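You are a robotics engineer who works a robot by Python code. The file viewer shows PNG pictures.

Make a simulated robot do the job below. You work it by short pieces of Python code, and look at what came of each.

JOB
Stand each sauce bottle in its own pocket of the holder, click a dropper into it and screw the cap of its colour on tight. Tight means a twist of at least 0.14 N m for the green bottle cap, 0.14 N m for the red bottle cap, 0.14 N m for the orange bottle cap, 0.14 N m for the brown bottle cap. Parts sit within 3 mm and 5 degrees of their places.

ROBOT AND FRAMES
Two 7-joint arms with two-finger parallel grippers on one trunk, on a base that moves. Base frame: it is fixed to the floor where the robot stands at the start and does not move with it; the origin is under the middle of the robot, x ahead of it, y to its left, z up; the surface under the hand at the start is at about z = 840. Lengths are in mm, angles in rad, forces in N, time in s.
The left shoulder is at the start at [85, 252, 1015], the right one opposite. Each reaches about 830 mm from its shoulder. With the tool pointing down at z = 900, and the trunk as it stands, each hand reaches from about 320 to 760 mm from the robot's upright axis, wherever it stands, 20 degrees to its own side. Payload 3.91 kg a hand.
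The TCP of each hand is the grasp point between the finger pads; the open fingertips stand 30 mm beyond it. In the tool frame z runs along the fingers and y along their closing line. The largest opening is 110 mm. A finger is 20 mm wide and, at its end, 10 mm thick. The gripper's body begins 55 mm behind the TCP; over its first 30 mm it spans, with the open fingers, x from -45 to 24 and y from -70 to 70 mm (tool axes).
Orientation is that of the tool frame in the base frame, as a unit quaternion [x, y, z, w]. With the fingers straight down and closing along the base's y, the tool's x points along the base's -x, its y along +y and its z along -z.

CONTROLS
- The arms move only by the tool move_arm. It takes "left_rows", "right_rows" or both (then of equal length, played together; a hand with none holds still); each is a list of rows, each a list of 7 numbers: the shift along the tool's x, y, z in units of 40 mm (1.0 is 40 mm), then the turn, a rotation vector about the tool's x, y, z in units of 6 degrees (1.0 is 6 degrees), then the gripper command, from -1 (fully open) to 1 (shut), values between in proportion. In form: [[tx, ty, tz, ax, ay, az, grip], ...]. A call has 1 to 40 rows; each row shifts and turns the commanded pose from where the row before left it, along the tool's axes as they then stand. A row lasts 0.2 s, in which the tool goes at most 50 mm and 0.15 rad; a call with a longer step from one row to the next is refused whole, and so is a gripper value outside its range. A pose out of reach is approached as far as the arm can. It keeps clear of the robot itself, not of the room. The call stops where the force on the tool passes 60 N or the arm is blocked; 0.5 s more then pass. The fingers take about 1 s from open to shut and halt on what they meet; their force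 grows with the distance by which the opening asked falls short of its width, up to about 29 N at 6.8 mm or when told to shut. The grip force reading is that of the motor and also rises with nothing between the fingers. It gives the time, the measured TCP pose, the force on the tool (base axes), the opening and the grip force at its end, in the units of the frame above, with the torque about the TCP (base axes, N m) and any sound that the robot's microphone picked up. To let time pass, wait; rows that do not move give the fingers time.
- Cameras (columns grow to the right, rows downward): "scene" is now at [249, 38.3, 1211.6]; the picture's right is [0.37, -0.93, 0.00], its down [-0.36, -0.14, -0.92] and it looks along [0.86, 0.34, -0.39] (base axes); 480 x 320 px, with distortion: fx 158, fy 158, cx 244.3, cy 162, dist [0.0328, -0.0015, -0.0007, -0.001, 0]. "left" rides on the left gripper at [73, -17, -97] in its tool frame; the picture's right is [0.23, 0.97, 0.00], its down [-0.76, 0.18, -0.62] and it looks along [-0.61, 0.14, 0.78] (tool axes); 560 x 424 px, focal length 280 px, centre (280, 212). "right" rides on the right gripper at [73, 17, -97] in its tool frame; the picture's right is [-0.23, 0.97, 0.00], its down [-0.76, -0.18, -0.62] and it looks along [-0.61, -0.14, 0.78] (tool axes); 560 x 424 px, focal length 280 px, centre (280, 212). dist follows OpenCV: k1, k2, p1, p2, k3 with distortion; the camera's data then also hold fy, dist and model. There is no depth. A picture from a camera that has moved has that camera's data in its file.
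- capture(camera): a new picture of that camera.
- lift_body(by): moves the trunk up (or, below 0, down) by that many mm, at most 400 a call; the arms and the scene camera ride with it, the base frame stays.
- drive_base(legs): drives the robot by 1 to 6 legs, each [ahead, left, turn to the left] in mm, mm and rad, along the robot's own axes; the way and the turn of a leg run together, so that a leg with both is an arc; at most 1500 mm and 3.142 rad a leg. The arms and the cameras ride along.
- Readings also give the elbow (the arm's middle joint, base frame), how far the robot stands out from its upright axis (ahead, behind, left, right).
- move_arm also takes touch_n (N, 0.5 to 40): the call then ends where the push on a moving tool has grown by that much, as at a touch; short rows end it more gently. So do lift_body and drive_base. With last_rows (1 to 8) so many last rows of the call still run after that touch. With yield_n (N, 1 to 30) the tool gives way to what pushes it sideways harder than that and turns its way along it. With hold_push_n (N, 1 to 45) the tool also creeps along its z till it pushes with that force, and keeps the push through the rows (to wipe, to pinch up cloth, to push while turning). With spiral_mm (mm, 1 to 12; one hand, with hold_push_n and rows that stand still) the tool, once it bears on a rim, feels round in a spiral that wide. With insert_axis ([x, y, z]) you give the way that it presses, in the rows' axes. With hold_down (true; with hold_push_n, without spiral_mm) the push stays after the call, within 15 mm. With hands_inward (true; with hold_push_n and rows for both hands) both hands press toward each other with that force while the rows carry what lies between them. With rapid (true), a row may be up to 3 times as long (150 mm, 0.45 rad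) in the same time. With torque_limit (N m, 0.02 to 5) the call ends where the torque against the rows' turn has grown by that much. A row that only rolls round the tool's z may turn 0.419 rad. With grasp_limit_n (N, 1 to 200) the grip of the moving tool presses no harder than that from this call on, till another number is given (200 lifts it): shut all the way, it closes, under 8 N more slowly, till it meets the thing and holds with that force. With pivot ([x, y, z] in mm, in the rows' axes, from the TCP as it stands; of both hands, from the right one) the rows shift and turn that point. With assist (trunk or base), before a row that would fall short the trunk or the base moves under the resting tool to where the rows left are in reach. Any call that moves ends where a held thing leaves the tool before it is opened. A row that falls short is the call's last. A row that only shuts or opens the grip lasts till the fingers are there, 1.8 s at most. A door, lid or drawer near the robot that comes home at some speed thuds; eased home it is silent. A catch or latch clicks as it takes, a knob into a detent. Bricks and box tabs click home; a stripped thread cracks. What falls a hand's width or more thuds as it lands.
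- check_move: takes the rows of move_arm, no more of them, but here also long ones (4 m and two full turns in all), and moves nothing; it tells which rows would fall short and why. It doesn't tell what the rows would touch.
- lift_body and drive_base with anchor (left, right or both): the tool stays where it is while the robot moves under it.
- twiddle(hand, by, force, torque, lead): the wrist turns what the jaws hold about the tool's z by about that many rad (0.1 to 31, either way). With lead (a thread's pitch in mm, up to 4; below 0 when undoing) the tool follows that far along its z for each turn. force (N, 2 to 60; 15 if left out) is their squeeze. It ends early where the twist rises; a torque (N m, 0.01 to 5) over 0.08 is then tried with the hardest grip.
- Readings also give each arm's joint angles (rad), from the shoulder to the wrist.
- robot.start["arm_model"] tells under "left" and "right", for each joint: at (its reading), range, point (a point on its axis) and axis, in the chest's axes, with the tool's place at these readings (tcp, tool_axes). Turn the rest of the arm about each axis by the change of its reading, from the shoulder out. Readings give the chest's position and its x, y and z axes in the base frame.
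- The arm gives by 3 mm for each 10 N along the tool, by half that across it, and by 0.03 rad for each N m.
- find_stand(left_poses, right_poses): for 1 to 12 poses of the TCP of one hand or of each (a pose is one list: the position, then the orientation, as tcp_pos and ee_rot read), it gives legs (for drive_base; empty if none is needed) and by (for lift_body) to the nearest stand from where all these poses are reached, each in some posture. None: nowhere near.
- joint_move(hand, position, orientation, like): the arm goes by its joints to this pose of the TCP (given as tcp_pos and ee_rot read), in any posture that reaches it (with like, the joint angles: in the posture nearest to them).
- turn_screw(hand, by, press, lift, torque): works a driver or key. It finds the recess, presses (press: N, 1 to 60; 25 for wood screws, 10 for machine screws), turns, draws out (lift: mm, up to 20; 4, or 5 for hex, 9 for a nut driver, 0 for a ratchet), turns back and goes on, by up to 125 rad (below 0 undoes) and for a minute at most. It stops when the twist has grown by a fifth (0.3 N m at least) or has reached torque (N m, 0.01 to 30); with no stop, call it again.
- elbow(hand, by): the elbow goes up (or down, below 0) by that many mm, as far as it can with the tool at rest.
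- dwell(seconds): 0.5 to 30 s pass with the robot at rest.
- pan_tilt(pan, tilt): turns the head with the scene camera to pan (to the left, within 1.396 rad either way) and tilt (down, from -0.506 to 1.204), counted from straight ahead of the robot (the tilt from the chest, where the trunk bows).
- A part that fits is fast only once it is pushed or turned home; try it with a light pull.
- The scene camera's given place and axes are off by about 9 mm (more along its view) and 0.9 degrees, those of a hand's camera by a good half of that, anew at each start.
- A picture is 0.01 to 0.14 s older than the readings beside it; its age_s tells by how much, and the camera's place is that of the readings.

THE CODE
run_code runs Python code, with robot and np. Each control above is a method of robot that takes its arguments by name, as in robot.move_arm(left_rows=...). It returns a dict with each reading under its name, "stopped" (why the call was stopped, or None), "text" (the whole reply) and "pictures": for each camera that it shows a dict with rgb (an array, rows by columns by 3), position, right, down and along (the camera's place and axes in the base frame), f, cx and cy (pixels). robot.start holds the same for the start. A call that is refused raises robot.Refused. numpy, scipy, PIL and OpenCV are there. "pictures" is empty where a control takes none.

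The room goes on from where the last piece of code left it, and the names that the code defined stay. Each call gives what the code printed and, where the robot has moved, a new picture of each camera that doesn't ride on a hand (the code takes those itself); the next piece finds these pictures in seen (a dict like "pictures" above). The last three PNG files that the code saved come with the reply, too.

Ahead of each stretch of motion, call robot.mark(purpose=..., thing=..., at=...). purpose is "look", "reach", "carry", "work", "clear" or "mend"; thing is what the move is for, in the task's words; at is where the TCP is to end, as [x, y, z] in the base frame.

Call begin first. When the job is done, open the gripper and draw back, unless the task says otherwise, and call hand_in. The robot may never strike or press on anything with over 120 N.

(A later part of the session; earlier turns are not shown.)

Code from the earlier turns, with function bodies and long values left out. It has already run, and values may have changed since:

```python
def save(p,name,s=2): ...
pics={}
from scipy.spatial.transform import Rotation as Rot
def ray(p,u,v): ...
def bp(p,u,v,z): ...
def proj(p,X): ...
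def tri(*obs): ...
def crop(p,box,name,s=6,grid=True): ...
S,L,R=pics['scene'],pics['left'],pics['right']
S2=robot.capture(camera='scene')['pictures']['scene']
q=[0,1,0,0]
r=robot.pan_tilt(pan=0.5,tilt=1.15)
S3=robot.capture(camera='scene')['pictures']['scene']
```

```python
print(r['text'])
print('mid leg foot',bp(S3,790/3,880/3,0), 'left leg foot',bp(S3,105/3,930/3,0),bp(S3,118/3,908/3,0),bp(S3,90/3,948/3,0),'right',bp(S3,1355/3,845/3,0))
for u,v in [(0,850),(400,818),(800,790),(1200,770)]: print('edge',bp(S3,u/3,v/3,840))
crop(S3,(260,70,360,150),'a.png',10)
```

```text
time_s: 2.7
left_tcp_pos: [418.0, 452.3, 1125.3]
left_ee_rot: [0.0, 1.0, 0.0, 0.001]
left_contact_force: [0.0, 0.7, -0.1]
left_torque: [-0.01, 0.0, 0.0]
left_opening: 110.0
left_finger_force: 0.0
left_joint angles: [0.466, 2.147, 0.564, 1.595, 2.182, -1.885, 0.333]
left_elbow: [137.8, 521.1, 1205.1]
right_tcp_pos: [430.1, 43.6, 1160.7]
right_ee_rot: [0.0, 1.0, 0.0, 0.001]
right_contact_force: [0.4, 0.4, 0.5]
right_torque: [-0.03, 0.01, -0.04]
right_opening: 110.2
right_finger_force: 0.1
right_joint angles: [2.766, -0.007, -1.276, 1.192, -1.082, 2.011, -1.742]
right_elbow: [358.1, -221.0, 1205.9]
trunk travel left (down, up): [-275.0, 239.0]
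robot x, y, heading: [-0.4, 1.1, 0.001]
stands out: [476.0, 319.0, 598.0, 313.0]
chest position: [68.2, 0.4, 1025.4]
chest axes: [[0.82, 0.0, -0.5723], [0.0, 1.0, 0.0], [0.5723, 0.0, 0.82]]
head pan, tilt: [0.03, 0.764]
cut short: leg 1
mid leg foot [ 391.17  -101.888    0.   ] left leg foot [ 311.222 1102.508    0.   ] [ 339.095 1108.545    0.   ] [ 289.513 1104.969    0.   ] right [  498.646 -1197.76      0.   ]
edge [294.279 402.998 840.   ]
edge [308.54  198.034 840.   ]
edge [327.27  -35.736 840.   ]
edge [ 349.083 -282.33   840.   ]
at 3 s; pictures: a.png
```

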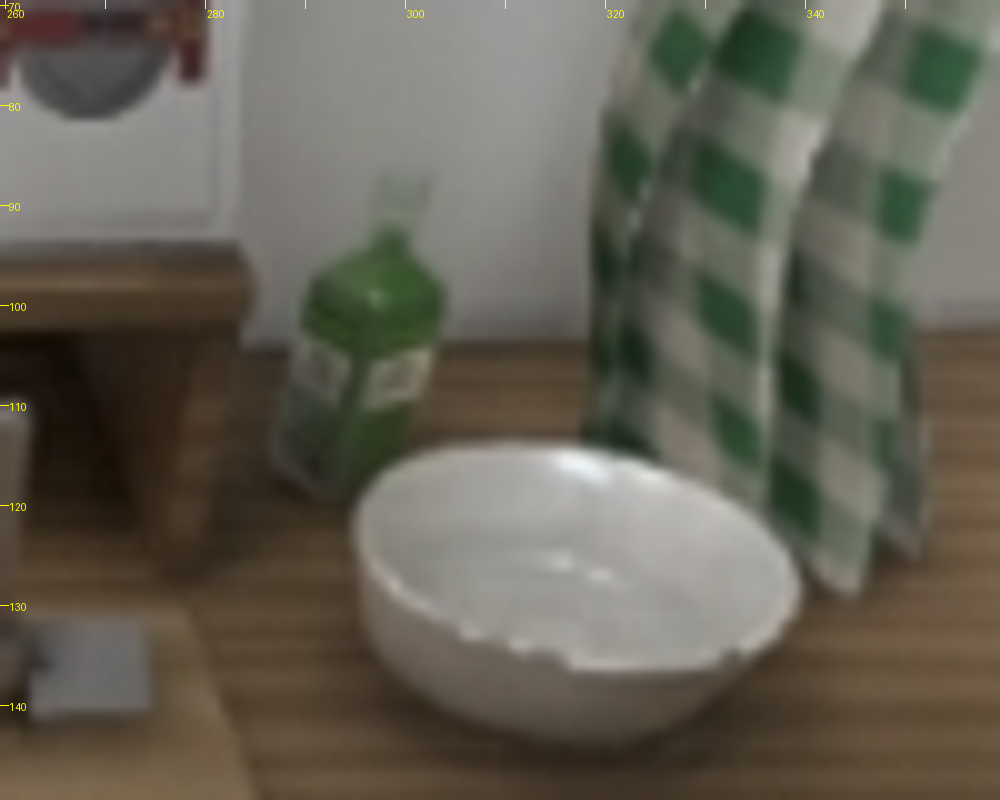

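```python
def ori(head_deg,tilt_deg=0,roll_deg=0):
    # fingers down, tilted toward heading; camera on the side opposite to heading
    R0=Rot.from_quat([0,1,0,0])
    return Rot.from_euler('z',head_deg,degrees=True)*Rot.from_euler('y',-tilt_deg,degrees=True)*R0*Rot.from_euler('z',roll_deg,degrees=True)
print(ori(31,35).as_matrix())
print('green base', tri((S3,292.5,119.5),(S,361,205),(R,228,278.5),(S2,226,174)))
print('green liquid top', tri((S3,298.7,93),(S,369.5,179.5),(S2,226,152.3)))
for z in (840,): 
    print([bp(S3,u,v,z) for u,v in [(286.5,115),(292.5,119.7),(299,117)]])
    print([bp(R,u,v,z) for u,v in [(217,285),(228,278),(240,286)]])
for t in (30,45):
    q=list(ori(31,t).as_quat())
    print(t,robot.find_stand(right_poses=[[875,-190,905]+q,[860,-200,1000]+q])['text'])
q=list(ori(96,35).as_quat())
print(robot.find_stand(right_poses=[[460,610,905]+q,[460,610,1000]+q])['text'])
q=list(ori(96,0).as_quat())
print(robot.find_stand(right_poses=[[460,610,905]+q,[460,610,1040]+q,[655,400,905]+q,[330,680,905]+q,[600,760,870]+q])['text'])
for z in (870,880):
    print([bp(L,u,v,z) for u,v in [(216,102),(251,108),(249,139),(216,135),(380,124),(412,129.5),(399,158),(369,154)]])
```

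```text
[[-0.702 -0.515  0.492]
 [-0.422  0.857  0.295]
 [-0.574  0.    -0.819]]
green base (array([ 815.759, -166.461,  866.087]), [3.6, 6.8, 2.6, 7.4])
green liquid top (array([ 793.409, -161.477,  973.708]), [1.4, 5.1, 5.7])
[array([ 898.741, -164.025,  840.   ]), array([ 857.743, -182.674,  840.   ]), array([ 881.674, -214.922,  840.   ])]
[array([ 867.733, -215.94 ,  840.   ]), array([ 848.538, -181.021,  840.   ]), array([ 884.109, -163.086,  840.   ])]
30 legs: [[150.0, 150.0, 0.0], [0.0, 0.0, 0.524]]
by: 0.0
45 legs: [[75.0, 0.0, 0.0], [0.0, 0.0, 0.524]]
by: 0.0
legs: [[75.0, 375.0, 0.0]]
by: 0.0
legs: [[75.0, 525.0, 0.0], [0.0, 0.0, 0.524]]
by: 0.0
[array([467.624, 383.095, 870.   ]), array([464.994, 426.151, 870.   ]), array([505.982, 430.291, 870.   ]), array([510.41 , 386.878, 870.   ]), array([447.129, 591.476, 870.   ]), array([444.365, 635.422, 870.   ]), array([485.916, 638.973, 870.   ]), array([489.796, 595.564, 870.   ])]
[array([464.11 , 384.567, 880.   ]), array([461.555, 426.402, 880.   ]), array([501.381, 430.425, 880.   ]), array([505.684, 388.243, 880.   ]), array([444.197, 587.04 , 880.   ]), array([441.511, 629.74 , 880.   ]), array([481.884, 633.19 , 880.   ]), array([485.653, 591.012, 880.   ])]
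at 3 s; pictures: scene
```

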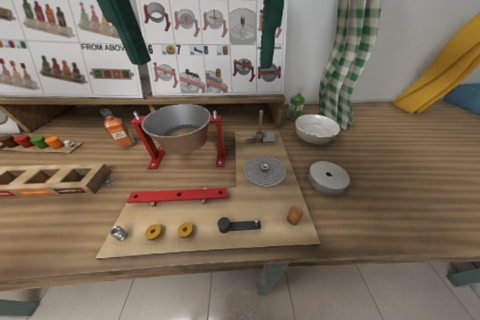

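```python
def brief(r,h='right'):
    print('t',r['time_s'],'stopped',r['stopped'],'|',h,'tcp',r[h+'_tcp_pos'],'rot',r[h+'_ee_rot'],'F',r[h+'_contact_force'],'T',r[h+'_torque'],'open',r[h+'_opening'],'gf',r[h+'_finger_force'])
    print('   joints',r[h+'_joint angles'],'elbow',r[h+'_elbow'],'base',r['robot x, y, heading'],'chest',r['chest position'])
    known=('time_s','left_','right_','trunk travel','robot x','stands out','chest ','head pan')
    for l in r['text'].split('\n'):
        if not l.startswith(known): print('   >>',l)
robot.mark(purpose='reach',thing='green sauce bottle',at=[575,320,1280])
r=robot.lift_body(by=120); brief(r); print(r['chest axes'],r['stands out'])
r=robot.drive_base(legs=[[40,225,0.09],[115,0,0]]); brief(r); print(r['stands out'])
last=r
for c in ['left','right']:
    pics[c]=robot.capture(camera=c)['pictures'][c]; save(pics[c],c+'.png',2)
```

```text
t 4.8 stopped None | right tcp [430.4, 42.8, 1278.3] rot [0.0, 1.0, -0.001, -0.001] F [0.9, -1.0, 0.5] T [0.01, -0.01, -0.02] open 110.2 gf 0.2
   joints [2.651, -0.03, -1.321, 1.089, -1.091, 2.014, -1.834] elbow [337.0, -213.8, 1323.4] base [-0.3, 1.1, 0.001] chest [48.5, -0.7, 1138.8]
[[0.8881, -0.0001, -0.4596], [0.0, 1.0, -0.0001], [0.4596, 0.0001, 0.8881]] [477.0, 293.0, 582.0, 310.0]
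t 8.6 stopped None | right tcp [570.5, 318.5, 1278.1] rot [-0.048, 0.999, 0.001, -0.001] F [0.4, -0.8, 0.2] T [0.0, 0.0, -0.04] open 110.2 gf 0.1
   joints [2.653, -0.031, -1.321, 1.089, -1.091, 2.014, -1.834] elbow [499.3, 54.1, 1325.9] base [144.5, 236.2, 0.096] chest [194.7, 240.2, 1139.6]
[477.0, 292.0, 582.0, 310.0]
at 9 s; pictures: scene, left.png, right.png
```

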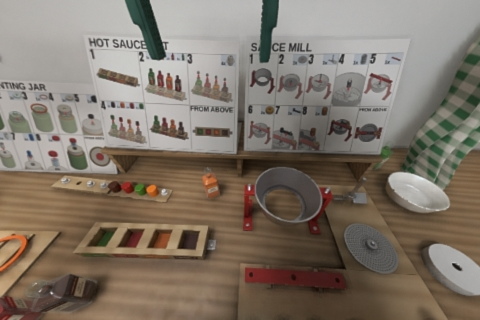

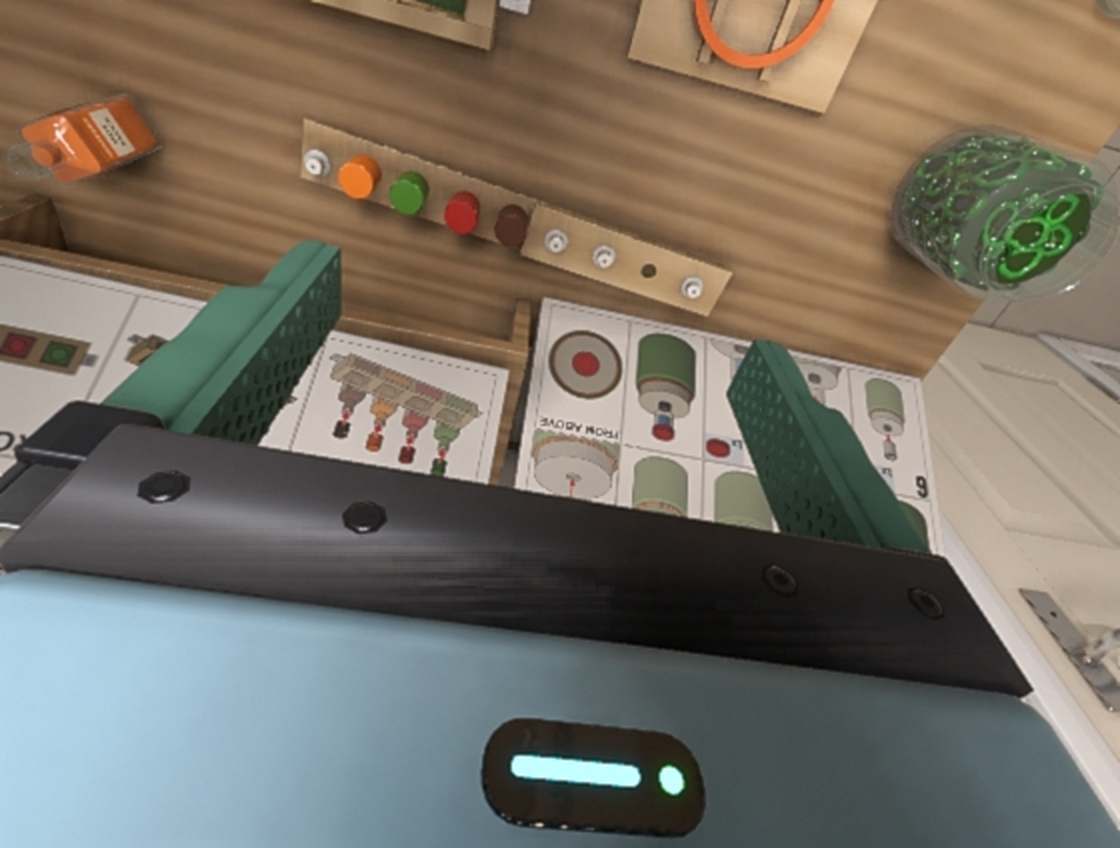

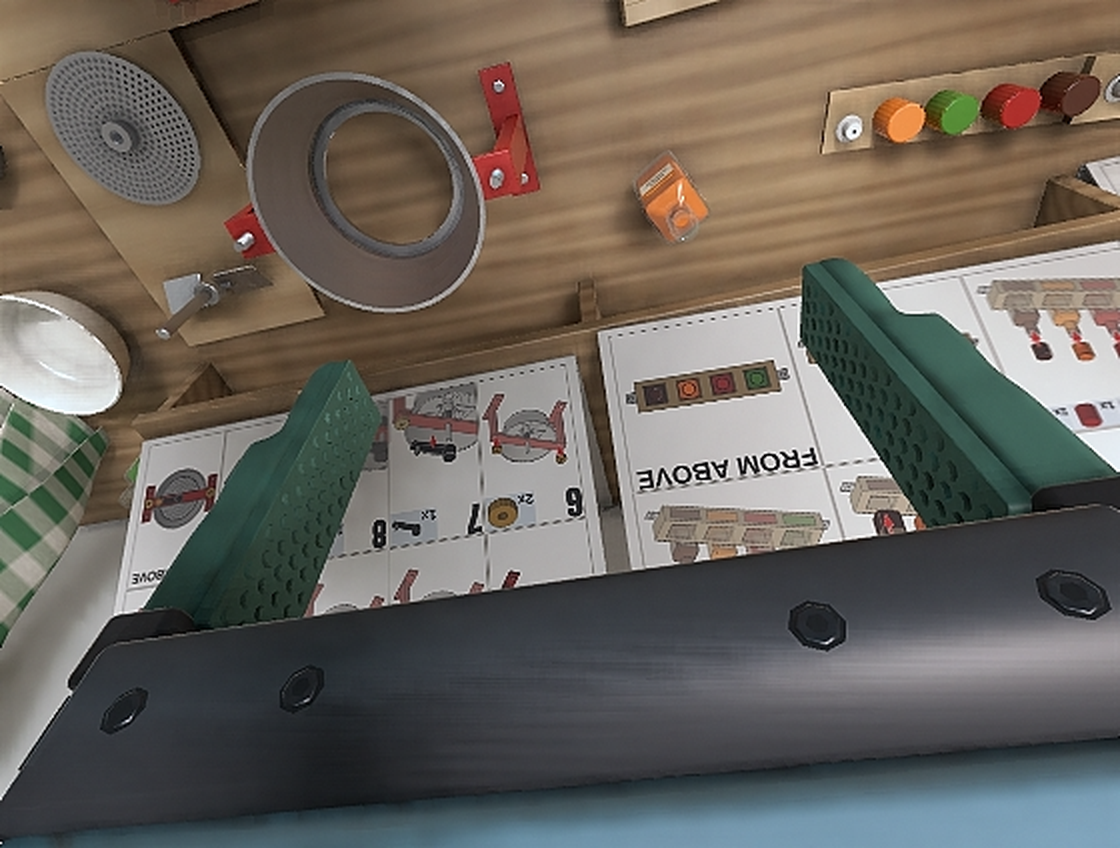

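```python
L2,R2=pics['left'],pics['right']; S4=robot.capture(camera='scene')['pictures']['scene']
crop(L2,(0,35,95,105),'a.png',12)
crop(R2,(300,60,370,130),'b.png',14)
crop(S3,(90,100,145,155),'c.png',16)
```

```text
at 9 s; pictures: a.png, b.png, c.png
```

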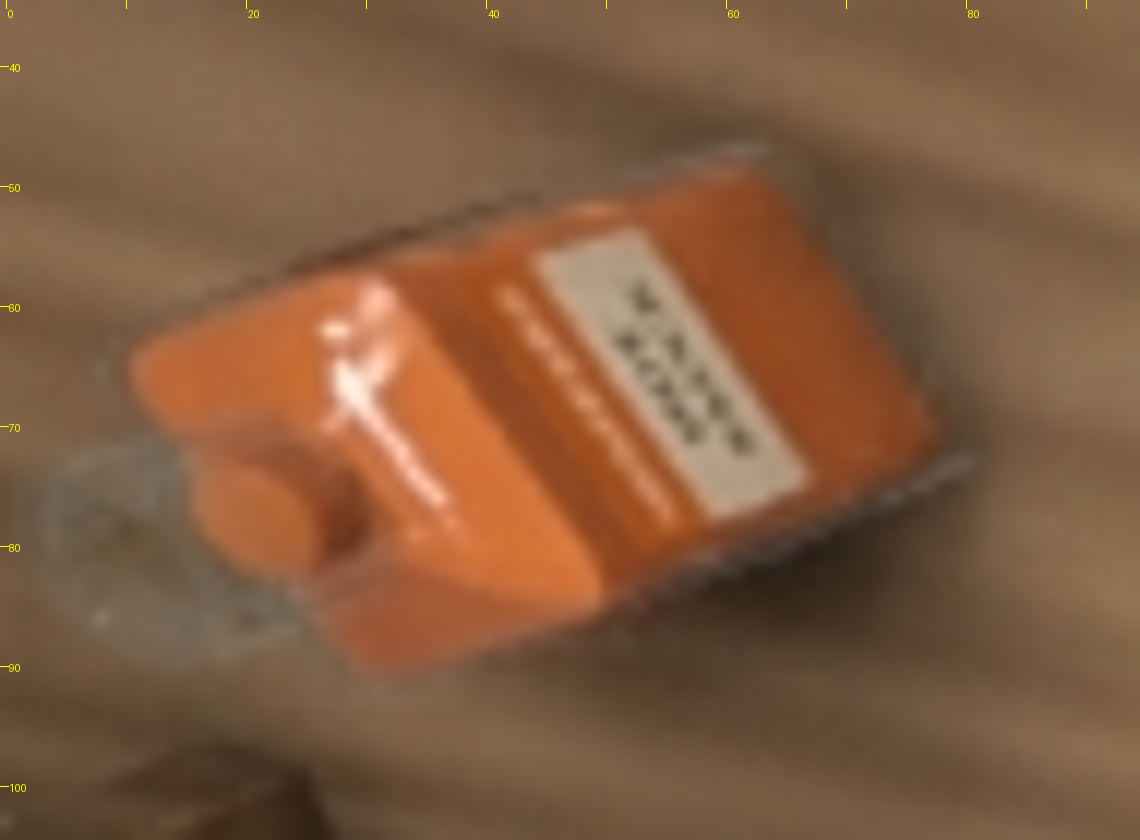

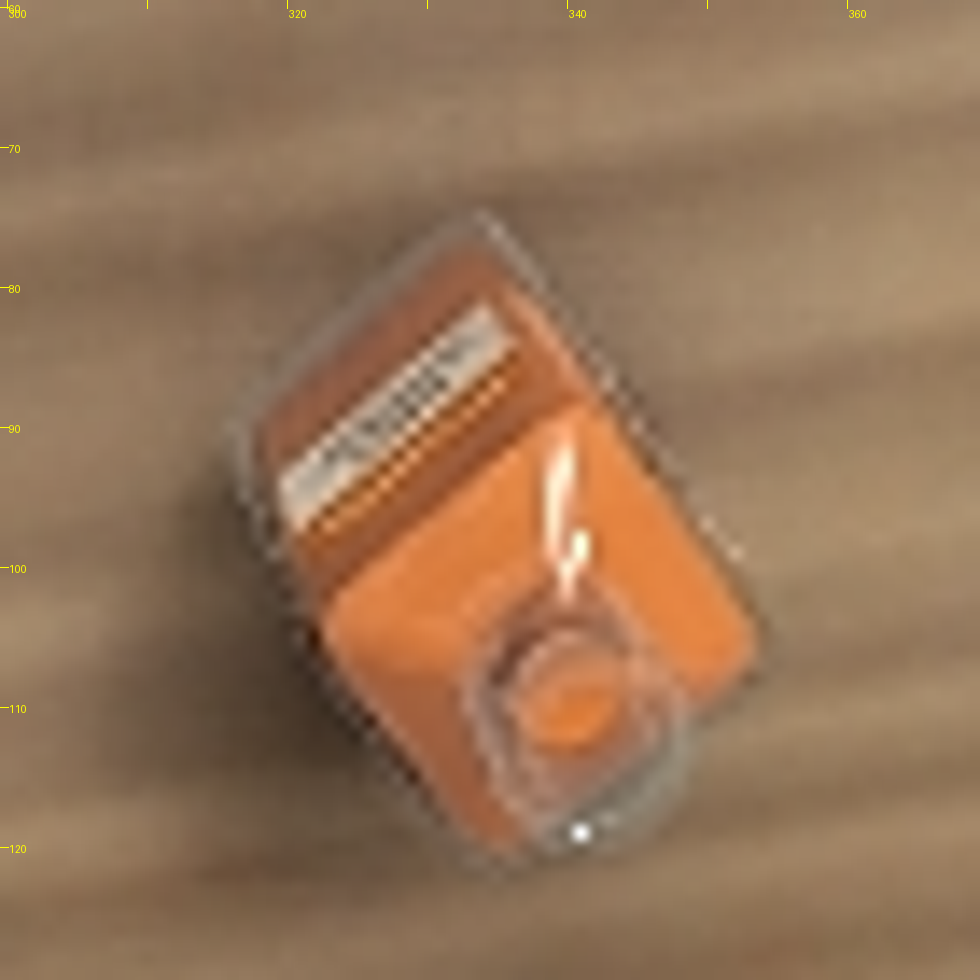

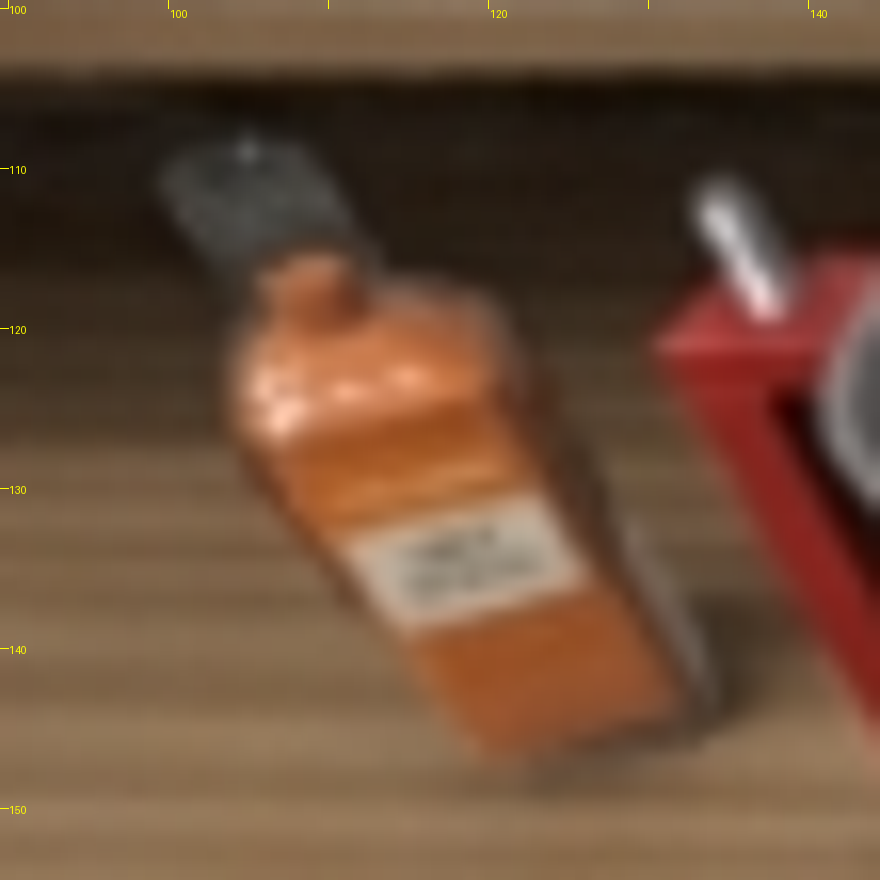

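```python
print('liquid top',tri((L2,20.3,77.5),(R2,340,108.7),(S3,108.5,116.7)))
print('neck top',tri((L2,10.5,79.5),(R2,341.5,113.5),(S3,104,110)))
print('shoulder c1',tri((L2,31.5,57.5),(R2,341,88)))
print('shoulder c2',tri((L2,49.7,84.5),(R2,353.5,106)))
print('shoulder c3',tri((L2,10,65),(R2,322.5,103.5)))
print('base c1',tri((L2,63,46.5),(R2,334,74.5)))
print('dropper0',tri((L2,316/2,165/2),(R2,851/2,130/2),(L,307,214)))
print('orange cap',tri((L2,357/2,179/2),(R2,902/2,122/2),(L,328,220.5)))

def pose_of(r,h='right'):
    return np.array(r[h+'_tcp_pos'],float),Rot.from_quat(r[h+'_ee_rot'])
def gcmd(op): return float(np.clip(1-op/55.,-1,1))
def plan(p0,R0,op0,wps,v=36,w=0.12,blend=40,ease=2.0):
    """wps: list of (pos,Rot,opening). Smooth path with rounded corners -> list of (pos,Rot,opening)"""
    P=[np.array(p0,float)]+[np.array(x[0],float) for x in wps]
    Rs=[R0]+[x[1] for x in wps]; O=[op0]+[x[2] for x in wps]
    n=len(wps)
    ln=[max(np.linalg.norm(P[i+1]-P[i]),(Rs[i].inv()*Rs[i+1]).magnitude()*v/w,1e-3) for i in range(n)]
    s=np.r_[0,np.cumsum(ln)]
    def raw(t):
        i=int(min(max(np.searchsorted(s,t,side='right')-1,0),n-1)); a=(t-s[i])/ln[i]
        return P[i]+a*(P[i+1]-P[i]), Rs[i]*Rot.from_rotvec(a*(Rs[i].inv()*Rs[i+1]).as_rotvec()), O[i]+a*(O[i+1]-O[i])
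    def at(t):
        for i in range(1,n):
            b=min(blend,ln[i-1]/2,ln[i]/2)
            if abs(t-s[i])<b:
                a=(t-s[i]+b)/(2*b); A=raw(s[i]-b);C=raw(s[i]+b)
                p=(1-a)**2*A[0]+2*a*(1-a)*P[i]+a*a*C[0]
                rv=(1-a)**2*(Rs[i].inv()*A[1]).as_rotvec()+a*a*(Rs[i].inv()*C[1]).as_rotvec()
                return p,Rs[i]*Rot.from_rotvec(rv),raw(t)[2]
        return raw(t)
    T=s[-1]; N=1
    while True:
        k=np.arange(N)+.5; sp=np.minimum(1,np.minimum(k,N-k)/ease)
        if sp.sum()*v>=T or N>200: break
        N+=1
    ts=np.cumsum(sp)/sp.sum()*T
    return [at(min(t,T)) for t in ts]
def to_rows(p0,R0,pts):
    rows=[];p,Rr=np.array(p0,float),R0
    for q,Q,op in pts:
        d=Rr.inv().apply(q-p)/40; a=(Rr.inv()*Q).as_rotvec()/np.radians(6)
        rows.append([*map(float,d),*map(float,a),gcmd(op)]); p,Rr=q,Q
    return rows
state={'right':110.,'left':110.}
def rows_for(wps,h='right',**k):
    p0,R0=pose_of(last,h)
    return to_rows(p0,R0,plan(p0,R0,state[h],wps,**k))
def go(wps,h='right',check=False,mv={},tail=0,**k):
    global last
    rows=rows_for(wps,h,**k)
    rows+= [[0,0,0,0,0,0,rows[-1][6]]]*tail
    if check:
        print(len(rows),'rows:',robot.check_move(**{h+'_rows':rows})['text']); return
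    r=robot.move_arm(**{h+'_rows':rows},**mv); last=r; state[h]=wps[-1][2]; brief(r,h); return r
shots=[]
def shot(c='right',name=None,s=2):
    r=robot.capture(camera=c); p=r['pictures'][c]; p=dict(p); p['cam']=c
    if c!='scene': p['tp'],p['tR']=pose_of(last,c)
    shots.append(p)
    if name: save(p,name,s)
    return p
G=np.array([876,-189.5,915]); Og=ori(28,36); zg=Og.apply([0,0,1])
pre=G-zg*150
print(pre)
go([([620,0,1200],ori(18,18),95),(pre,Og,80)],check=True)
go([([620,0,1200],ori(18,18),95),(pre,Og,80),(G,Og,80)],check=True)
```

```text
liquid top (array([648.079, 401.74 , 944.844]), [8.4, 2.2, 6.8])
neck top (array([647.596, 401.529, 963.636]), [10.5, 3.5, 7.8])
shoulder c1 (array([625.022, 406.085, 914.237]), [3.3, 3.3])
shoulder c2 (array([654.29 , 425.493, 916.898]), [3.5, 3.5])
shoulder c3 (array([644.592, 376.556, 914.877]), [3.3, 3.3])
base c1 (array([621.406, 406.042, 842.775]), [3.2, 3.2])
dropper0 (array([623.769, 551.896, 855.457]), [3.3, 5.4, 4.6])
orange cap (array([620.662, 587.054, 866.097]), [3.7, 5.4, 4.7])
[ 798.152 -230.892 1036.353]
21 rows: right hand would fall short: row 17, 18, 19, 20, 21 (row 17: joint 7 at its end (1 is at the shoulder); short by 22.0 mm and 0.017 rad; another posture of the arm reaches the last pose; with assist the robot looks for a place from which the rows are in reach)
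25 rows: right hand would fall short: row 17, 18, 19, 20, 23 (row 17: joint 7 at its end (1 is at the shoulder); short by 29.0 mm and 0.035 rad; another posture of the arm reaches the last pose; with assist the robot looks for a place from which the rows are in reach)
at 9 s; pictures: scene
```

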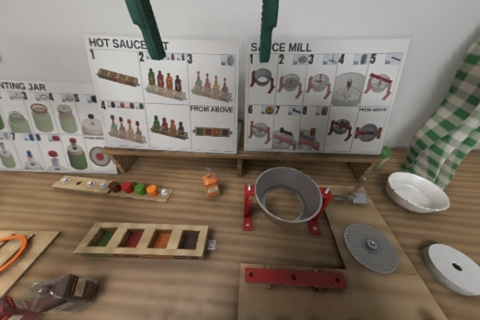

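```python
Og=ori(28,40,180); zg=Og.apply([0,0,1]); G=np.array([876-5,-189.5-3,908])
pre=G-zg*140; print(pre)
wp=[([590,60,1230],ori(-70,0),100),([680,-190,1110],ori(28,28,180),85),(pre,Og,76)]
go(wp,check=True,w=0.14)
go(wp+[(G,Og,76)],check=True,w=0.14)
```

```text
[ 791.543 -234.748 1015.246]
27 rows: every row is in reach
31 rows: every row is in reach
at 9 s; pictures: scene
```

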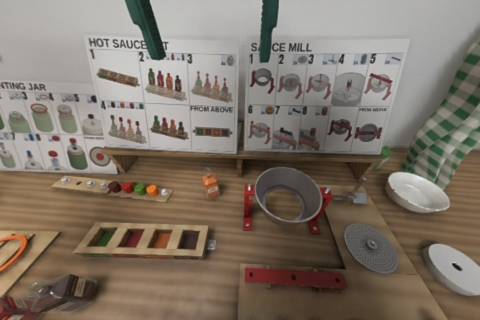

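```python
robot.mark(purpose='reach',thing='green sauce bottle',at=list(map(float,G)))
go(wp,w=0.14)
R3=shot('right','right.png')
```

```text
t 14.7 stopped None | right tcp [791.1, -234.3, 1020.1] rot [0.912, 0.226, 0.331, -0.082] F [0.4, 0.7, -0.2] T [0.0, -0.04, 0.02] open 76.0 gf 0.1
   joints [2.272, 1.312, -1.744, 1.382, -1.271, 0.965, -0.398] elbow [377.4, -310.9, 1146.7] base [144.9, 236.2, 0.096] chest [193.4, 240.8, 1137.3]
   >> right joints allow a turn about the tool's z of: [3.316, -2.618]
at 15 s; pictures: scene, right.png
```

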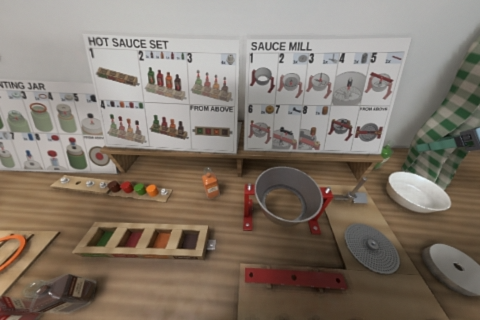

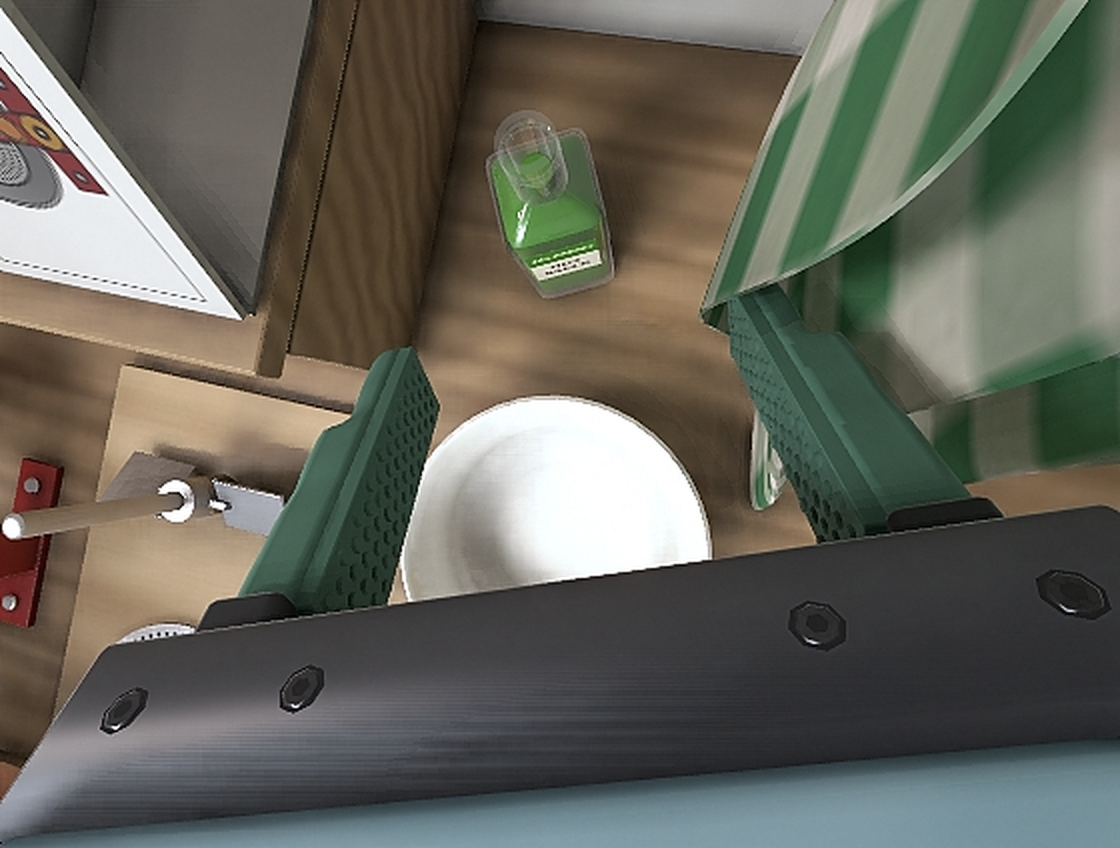

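```python
S5=shot('scene')
crop(S5,(360,20,480,220),'a.png',6)
crop(R3,(230,45,325,160),'b.png',10)
print(R3['position'],R3['along'])
print('towel tip',tri((R3,765/2,508/2),(S3,344,129),(S,448,238),(S2,270,175)))
print('shelf corner',tri((R3,270/2,377/2),(S3,284.5,98),(S4,379,158)))
print('sheet corner',tri((R3,250/2,318/2),(S3,283,93.5),(S4,381,155)))
```

```text
[ 794.8 -251.3 1140.2] [-0.034  0.143 -0.989]
towel tip (array([ 765.487, -340.802,  852.67 ]), [23.3, 8.8, 13.7, 6.5])
shelf corner (array([ 775.241, -115.947,  958.98 ]), [4.7, 4.3, 3.1])
sheet corner (array([ 787.467, -113.926,  968.69 ]), [3.5, 5.7, 7.4])
at 15 s; pictures: a.png, b.png
```

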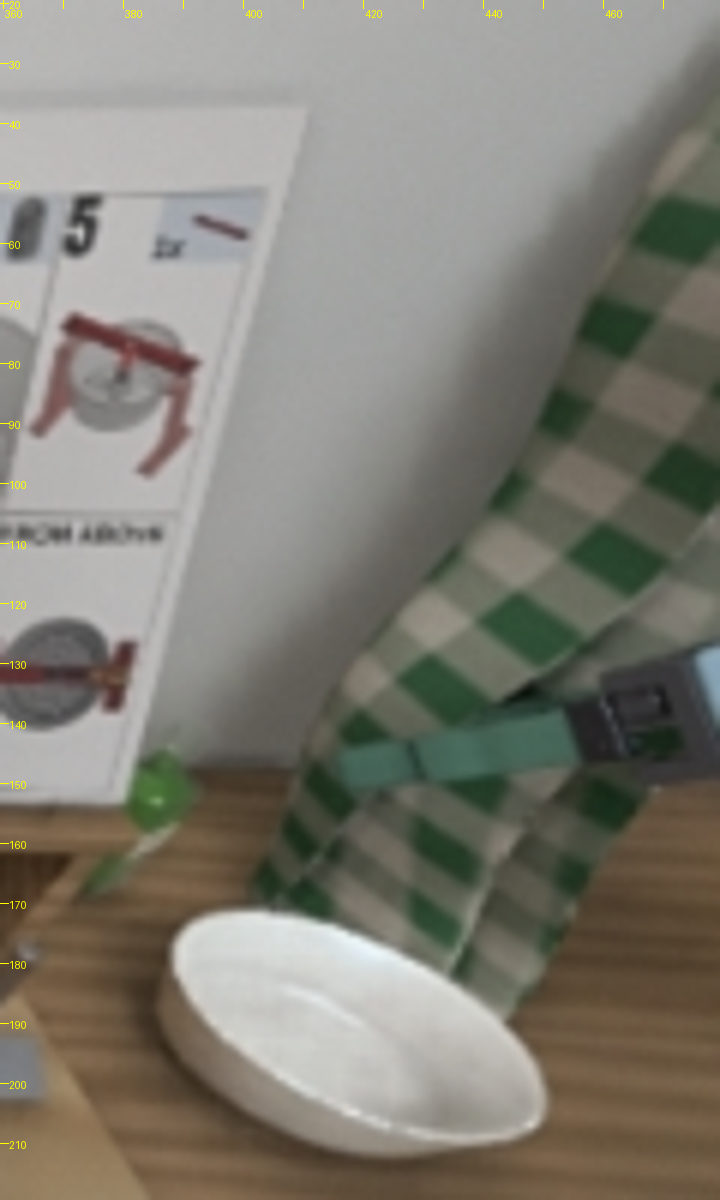

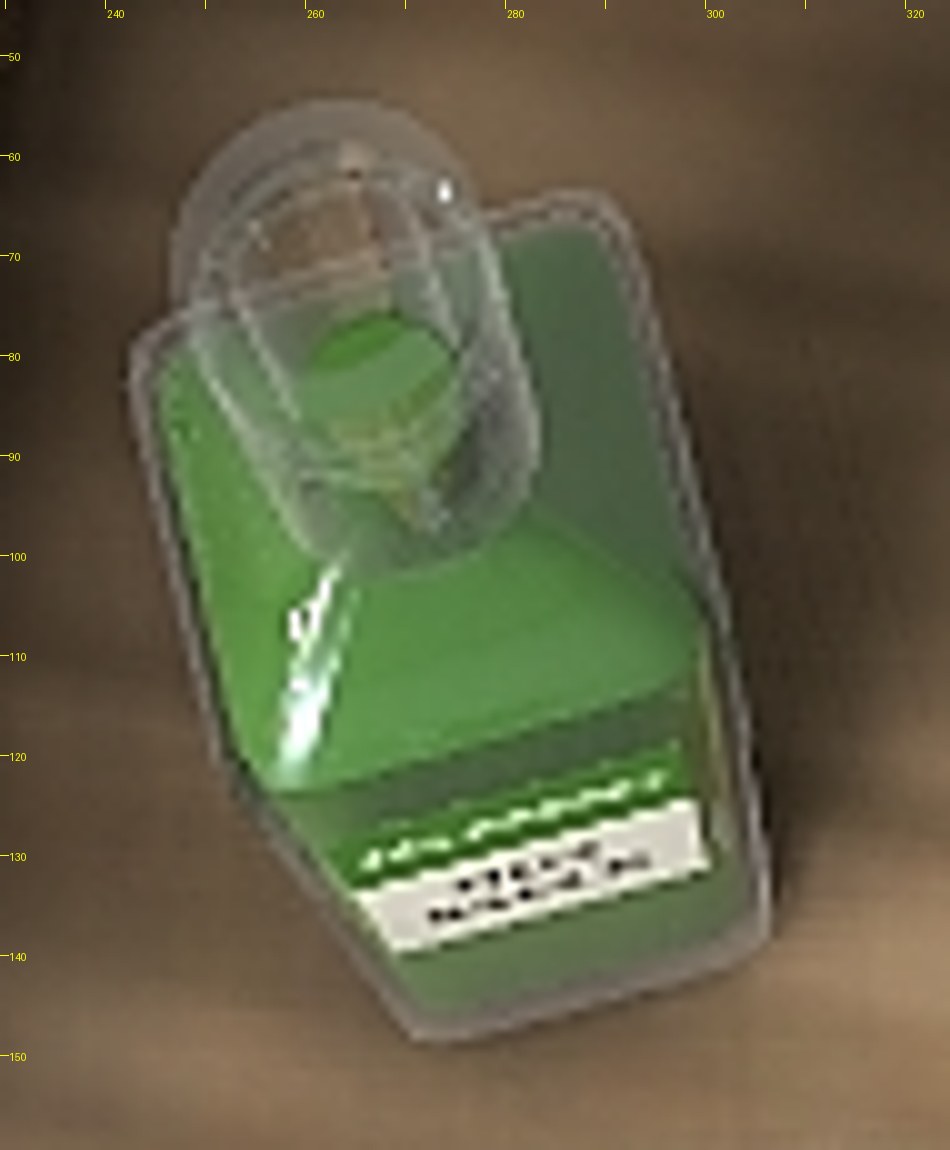

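```python
crop(R3,(0,160,200,340),'a.png',6)
crop(R2,(0,0,290,190),'b.png',5)
crop(R,(220,90,480,280),'c.png',5)
```

```text
at 15 s; pictures: a.png, b.png, c.png
```

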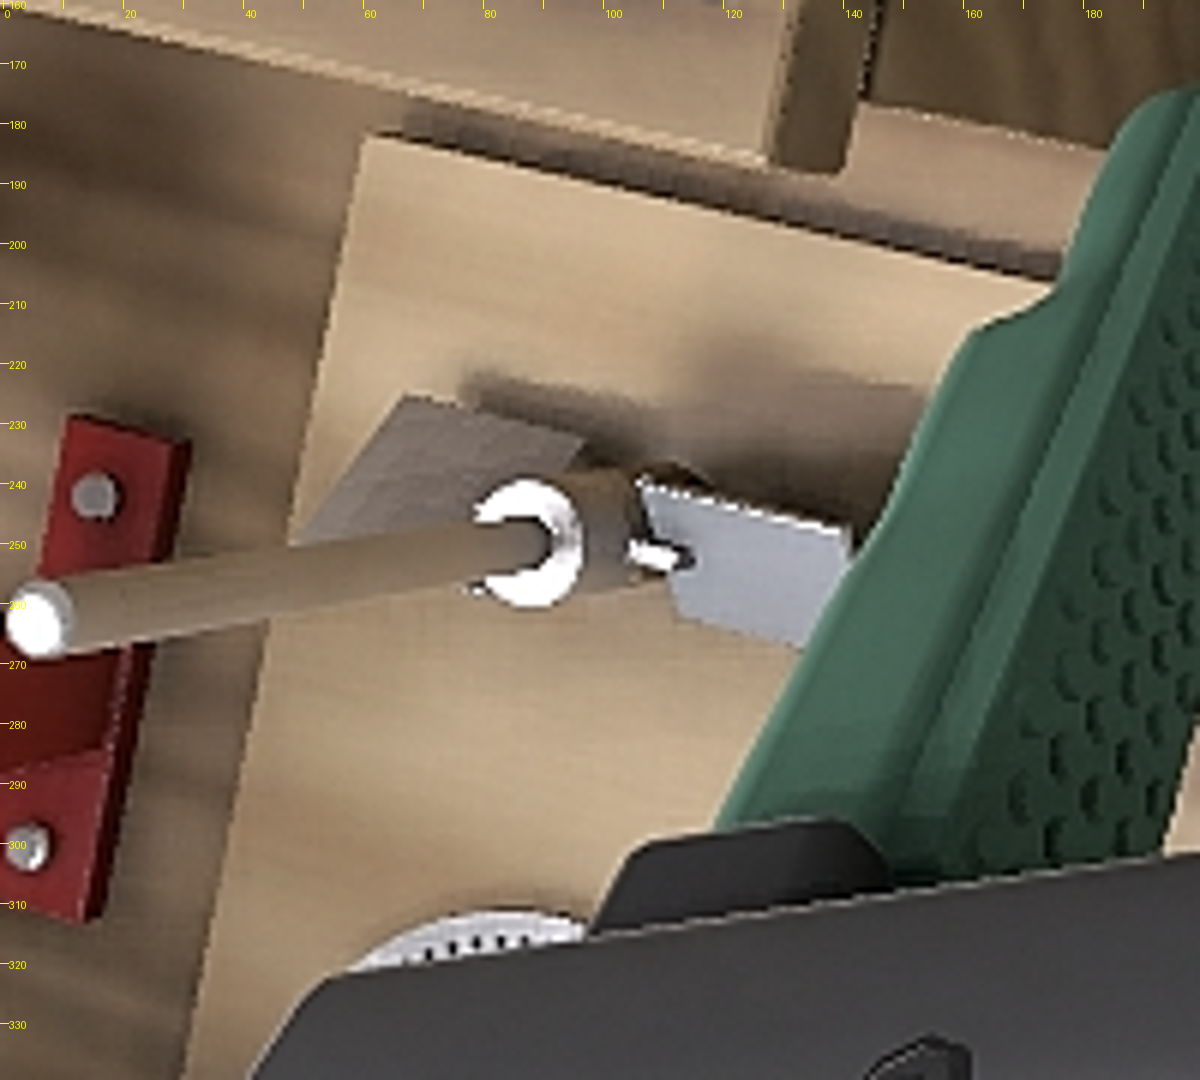

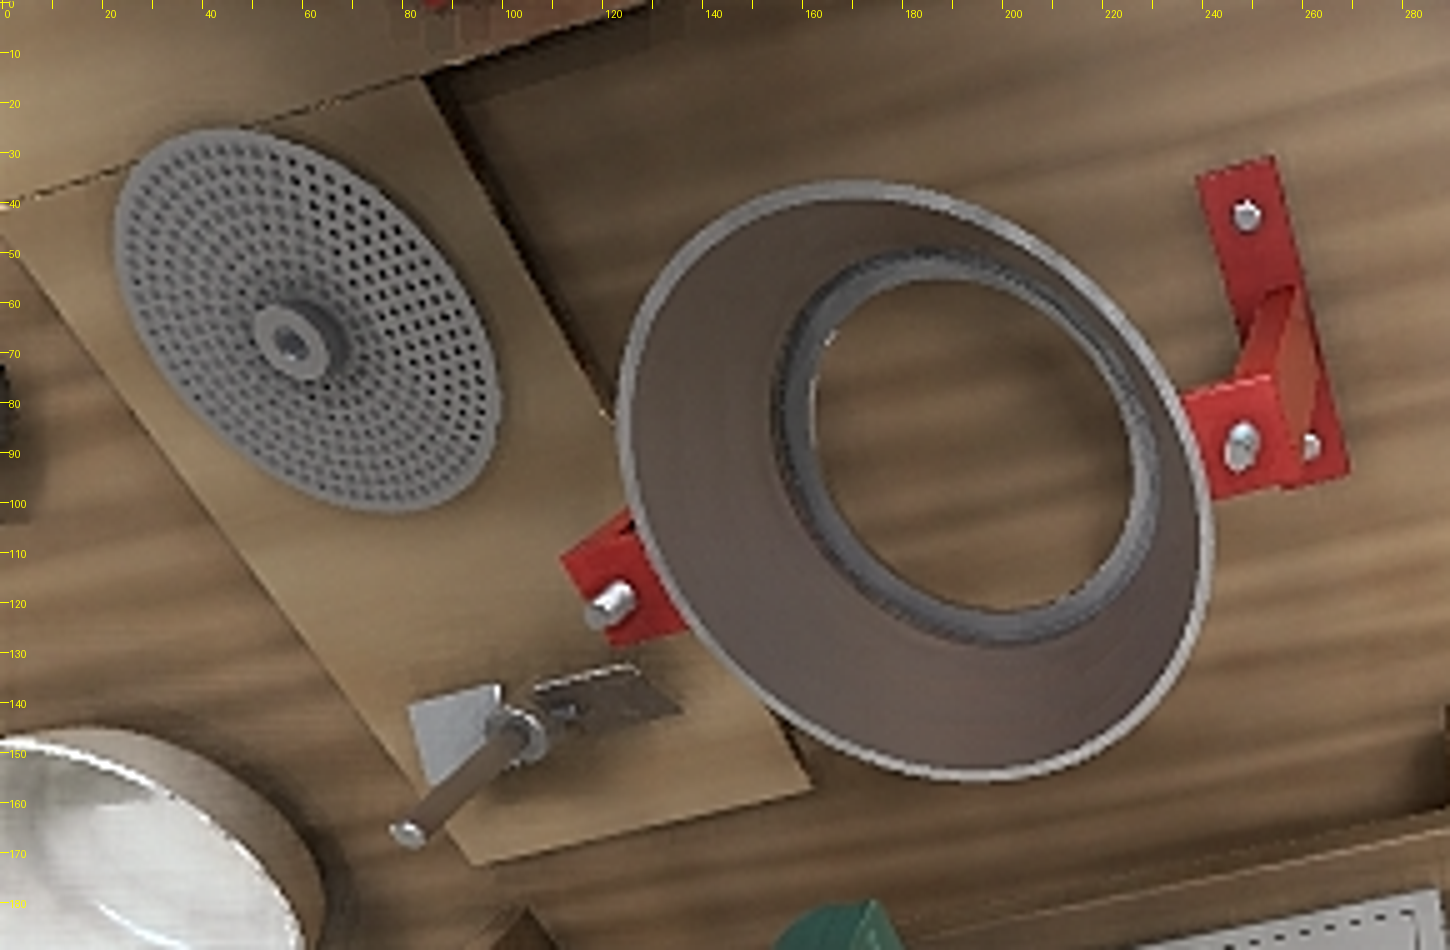

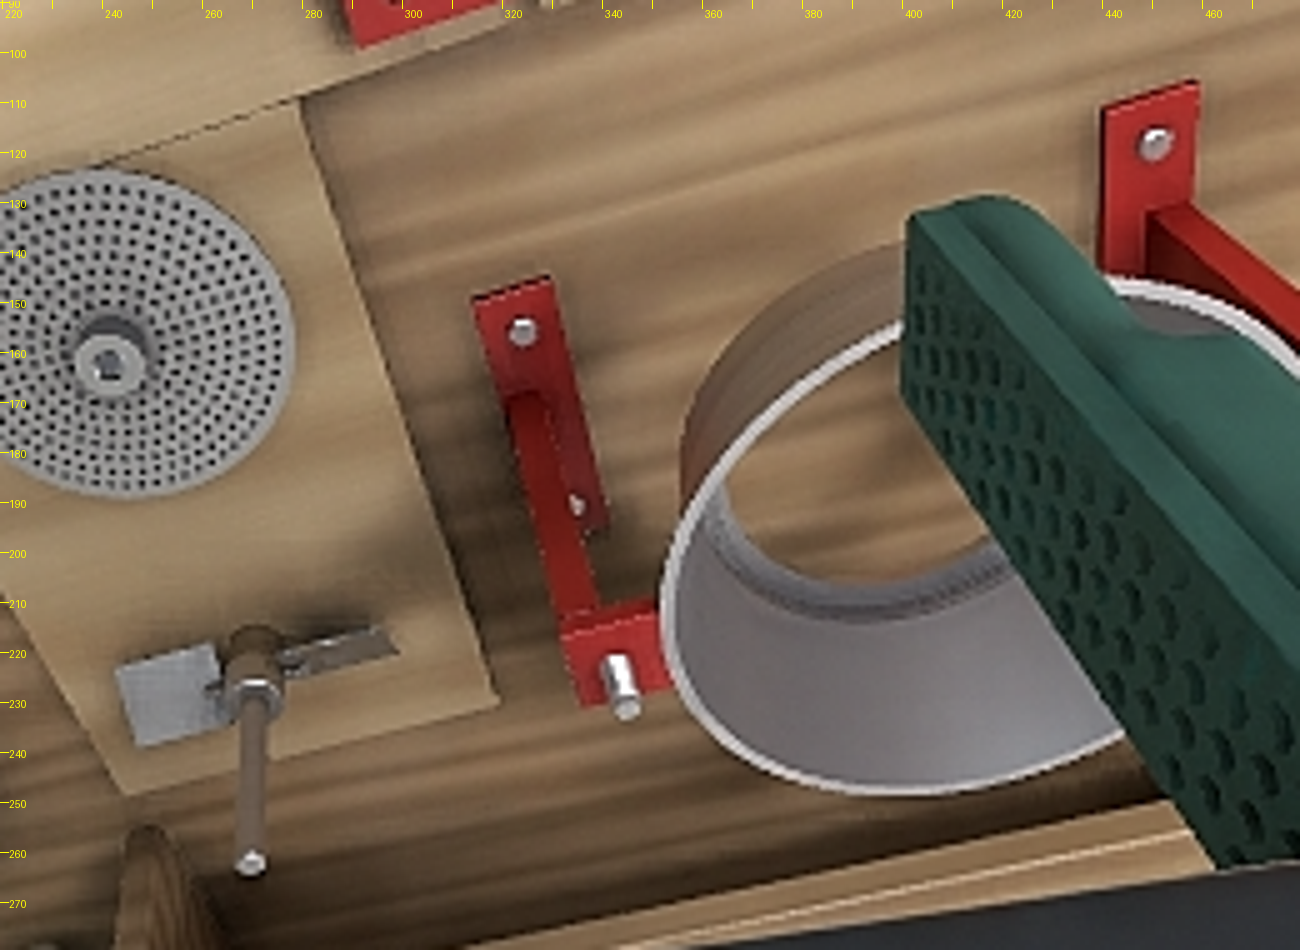

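```python
from scipy.optimize import least_squares
def cv(o,s,X,Y): return (o[0]+X/s-.5,o[1]+Y/s-.5)
a3=lambda X,Y:(R3,*cv((0,160),6,X,Y)); a2=lambda X,Y:(R2,*cv((0,0),5,X,Y)); a1=lambda X,Y:(R,*cv((220,90),5,X,Y))
for p in (R,R2,R3): p['cam']='right'
for p in (L,L2): p['cam']='left'
feat={'shaft':[a3(36,624),a2(407,833),a1(251,863)],'bfl':[a3(366,137),a2(812,789),a1(499,703)],'bfr':[a2(477,866),a1(130,795)],
'scr':[a3(25,847),a1(522,332)],'fnr':[a3(85,921),a1(473,299)],'ffl':[a3(68,414),a1(609,525)],'bl1':[a1(399,653),a2(685,712),a3(405,396)],
'bl2':[a1(138,746),a3(849,530)],'lscr':[a1(1156,144),a2(1246,214)],'lf1':[a1(1103,109),a2(1197,177)],'lf2':[a1(1198,80),a2(1273,155)],
'disc':[a1(109,367),a2(291,343)],'bic':[a1(299,98),a2(421,75)],'stud':[a1(626,708),a2(597,616)]}
cal={'right':np.zeros(6),'left':np.zeros(6)}
def cor(p,c=None,e=None):
    c=cal[p['cam']] if c is None else c
    if e is not None: c=c+e
    M=np.stack([p['right'],p['down'],p['along']],1); U,_,Vt=np.linalg.svd(M); M=U@Vt
    M2=M@Rot.from_rotvec(np.radians(c[3:6])).as_matrix()
    q=dict(p); q['position']=np.array(p['position'])+M@c[:3]; q['right'],q['down'],q['along']=M2.T
    return q
def ba(feat,verbose=True,sp=0.7,sr=0.12):
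    names=list(feat); ps=[]
    for n in names:
        for o in feat[n]:
            if not any(o[0] is q for q in ps): ps.append(o[0])
    idx=lambda p:[i for i,q in enumerate(ps) if q is p][0]
    X0=np.array([tri(*[(cor(o[0]),o[1],o[2]) for o in feat[n]])[0] for n in names])
    ob=[(j,idx(o[0]),o[1],o[2]) for j,n in enumerate(names) for o in feat[n]]
    def un(x): return {'right':x[:6],'left':x[6:12]},x[12:12+6*len(ps)].reshape(-1,6),x[12+6*len(ps):].reshape(-1,3)
    def f(x):
        c,e,X=un(x); cs=[cor(p,c[p['cam']],e[i]) for i,p in enumerate(ps)]
        PR=[proj(cc,X) for cc in cs]
        res=[(PR[i][j]-(u,v))/0.5 for j,i,u,v in ob]
        return np.r_[np.ravel(res),x[:12]/np.tile([3.5,3.5,3.5,.4,.4,.4],2),(e/[sp,sp,sp,sr,sr,sr]).ravel()]
    s=least_squares(f,np.r_[cal['right'],cal['left'],np.zeros(6*len(ps)),X0.ravel()],loss='soft_l1')
    c,e,X=un(s.x); cov=np.linalg.inv(s.jac.T@s.jac)
    print('cal',c,'sd',np.sqrt(np.diag(cov))[:12],'rms px',np.sqrt(np.mean(s.fun[:2*len(ob)]**2))*.5)
    if verbose:
        for j,n in enumerate(names): print(n,X[j].round(1),[round(float(np.linalg.norm(s.fun[2*k:2*k+2]))*.5,1) for k,o in enumerate(ob) if o[0]==j])
        print(e)
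    cal.update(c); return dict(zip(names,X)),{id(p):e[i] for i,p in enumerate(ps)}
P,E=ba(feat)
c3=cor(R3); b=lambda X,Y:cv((230,45),10,X,Y)
for z in (838,840,842): print(z,bp(c3,*b(418,1052),z),bp(c3,*b(778,950),z))
for z in (912,915,918): print(z,bp(c3,*b(120,335),z),bp(c3,*b(612,175),z),bp(c3,*b(228,795),z))
for z in (958,962,966): print(z,bp(c3,*b(330,255),z),np.linalg.norm(bp(c3,*b(170,270),z)-bp(c3,*b(490,240),z)))
```

```text
cal {'right': array([-2.62 , -0.622,  0.045, -0.269,  0.264, -0.152]), 'left': array([-0.,  0., -0.,  0., -0., -0.])} sd [2.286 2.274 3.343 0.256 0.265 0.236 3.5   3.5   3.5   0.4   0.4   0.4  ] rms px 0.13284082867357097
shaft [686.1 -35.5 959.8] [0.2, 0.1, 0.5]
bfl [737.   49.6 852.4] [0.0, 0.2, 0.2]
bfr [ 752.7 -106.4  853.9] [0.2, 0.2]
scr [578.2  79.2 852.5] [0.0, 0.1]
fnr [565.7  65.8 848.1] [0.1, 0.2]
ffl [662.8 100.2 849.8] [0.1, 0.2]
bl1 [694.8  17.2 861.1] [0.1, 0.1, 0.1]
bl2 [705.4 -86.2 876.2] [0.0, 0.0]
lscr [558.5 267.9 853.1] [0.2, 0.2]
lf1 [546.9 253.9 847.9] [0.0, 0.0]
lf2 [544.  279.3 848.4] [0.0, 0.0]
disc [552.4 -49.2 868.2] [0.2, 0.2]
bic [489.8  26.  853.5] [0.3, 0.3]
stud [614.2  84.1 992.2] [0.3, 0.3]
[[-0.039 -0.002 -0.049 -0.019  0.016 -0.034]
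 [-0.02   0.18   0.07  -0.013  0.015  0.001]
 [-0.025 -0.205 -0.019  0.012 -0.011  0.019]]
838 [ 845.57  -176.498  838.   ] [ 866.968 -211.028  838.   ]
840 [ 845.233 -176.975  840.   ] [ 866.489 -211.277  840.   ]
842 [ 844.896 -177.452  842.   ] [ 866.011 -211.525  842.   ]
912 [ 883.78 -150.9   912.  ] [ 906.467 -187.467  912.   ] [ 849.186 -171.936  912.   ]
915 [ 882.609 -152.183  915.   ] [ 904.998 -188.27   915.   ] [ 848.469 -172.943  915.   ]
918 [ 881.439 -153.465  918.   ] [ 903.53  -189.073  918.   ] [ 847.753 -173.95   918.   ]
958 [ 874.423 -182.976  958.   ] 21.78507083110536
962 [ 872.674 -184.414  962.   ] 21.30771056275467
966 [ 870.924 -185.853  966.   ] 20.830350294403996
at 15 s; pictures: none, as the robot has not moved
```

```python
hd=31.8; Og=ori(hd,40,180); zg=Og.apply([0,0,1]); fw=np.array([np.cos(np.radians(hd)),np.sin(np.radians(hd)),0])
Bg=np.array([872.3,-184.3,913]); G=Bg-5*fw
robot.mark(purpose='reach',thing='green sauce bottle',at=list(map(float,G)))
go([(G-zg*55,Og,68)],v=25); print('aim',G-zg*55)
R4=shot('right','right.png')
```

```text
t 16.5 stopped None | right tcp [838.5, -206.8, 951.7] rot [0.903, 0.257, 0.331, -0.094] F [-0.6, -0.2, -0.1] T [-0.03, -0.01, 0.03] open 68.1 gf 0.2
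   joints [2.075, 1.138, -1.733, 1.176, -1.136, 0.831, -0.592] elbow [429.7, -284.0, 1130.7] base [144.8, 236.2, 0.096] chest [193.5, 241.2, 1140.9]
   >> right joints allow a turn about the tool's z of: [3.84, -2.443]
aim [ 838.004 -205.564  955.132]
at 17 s; pictures: scene, right.png
```

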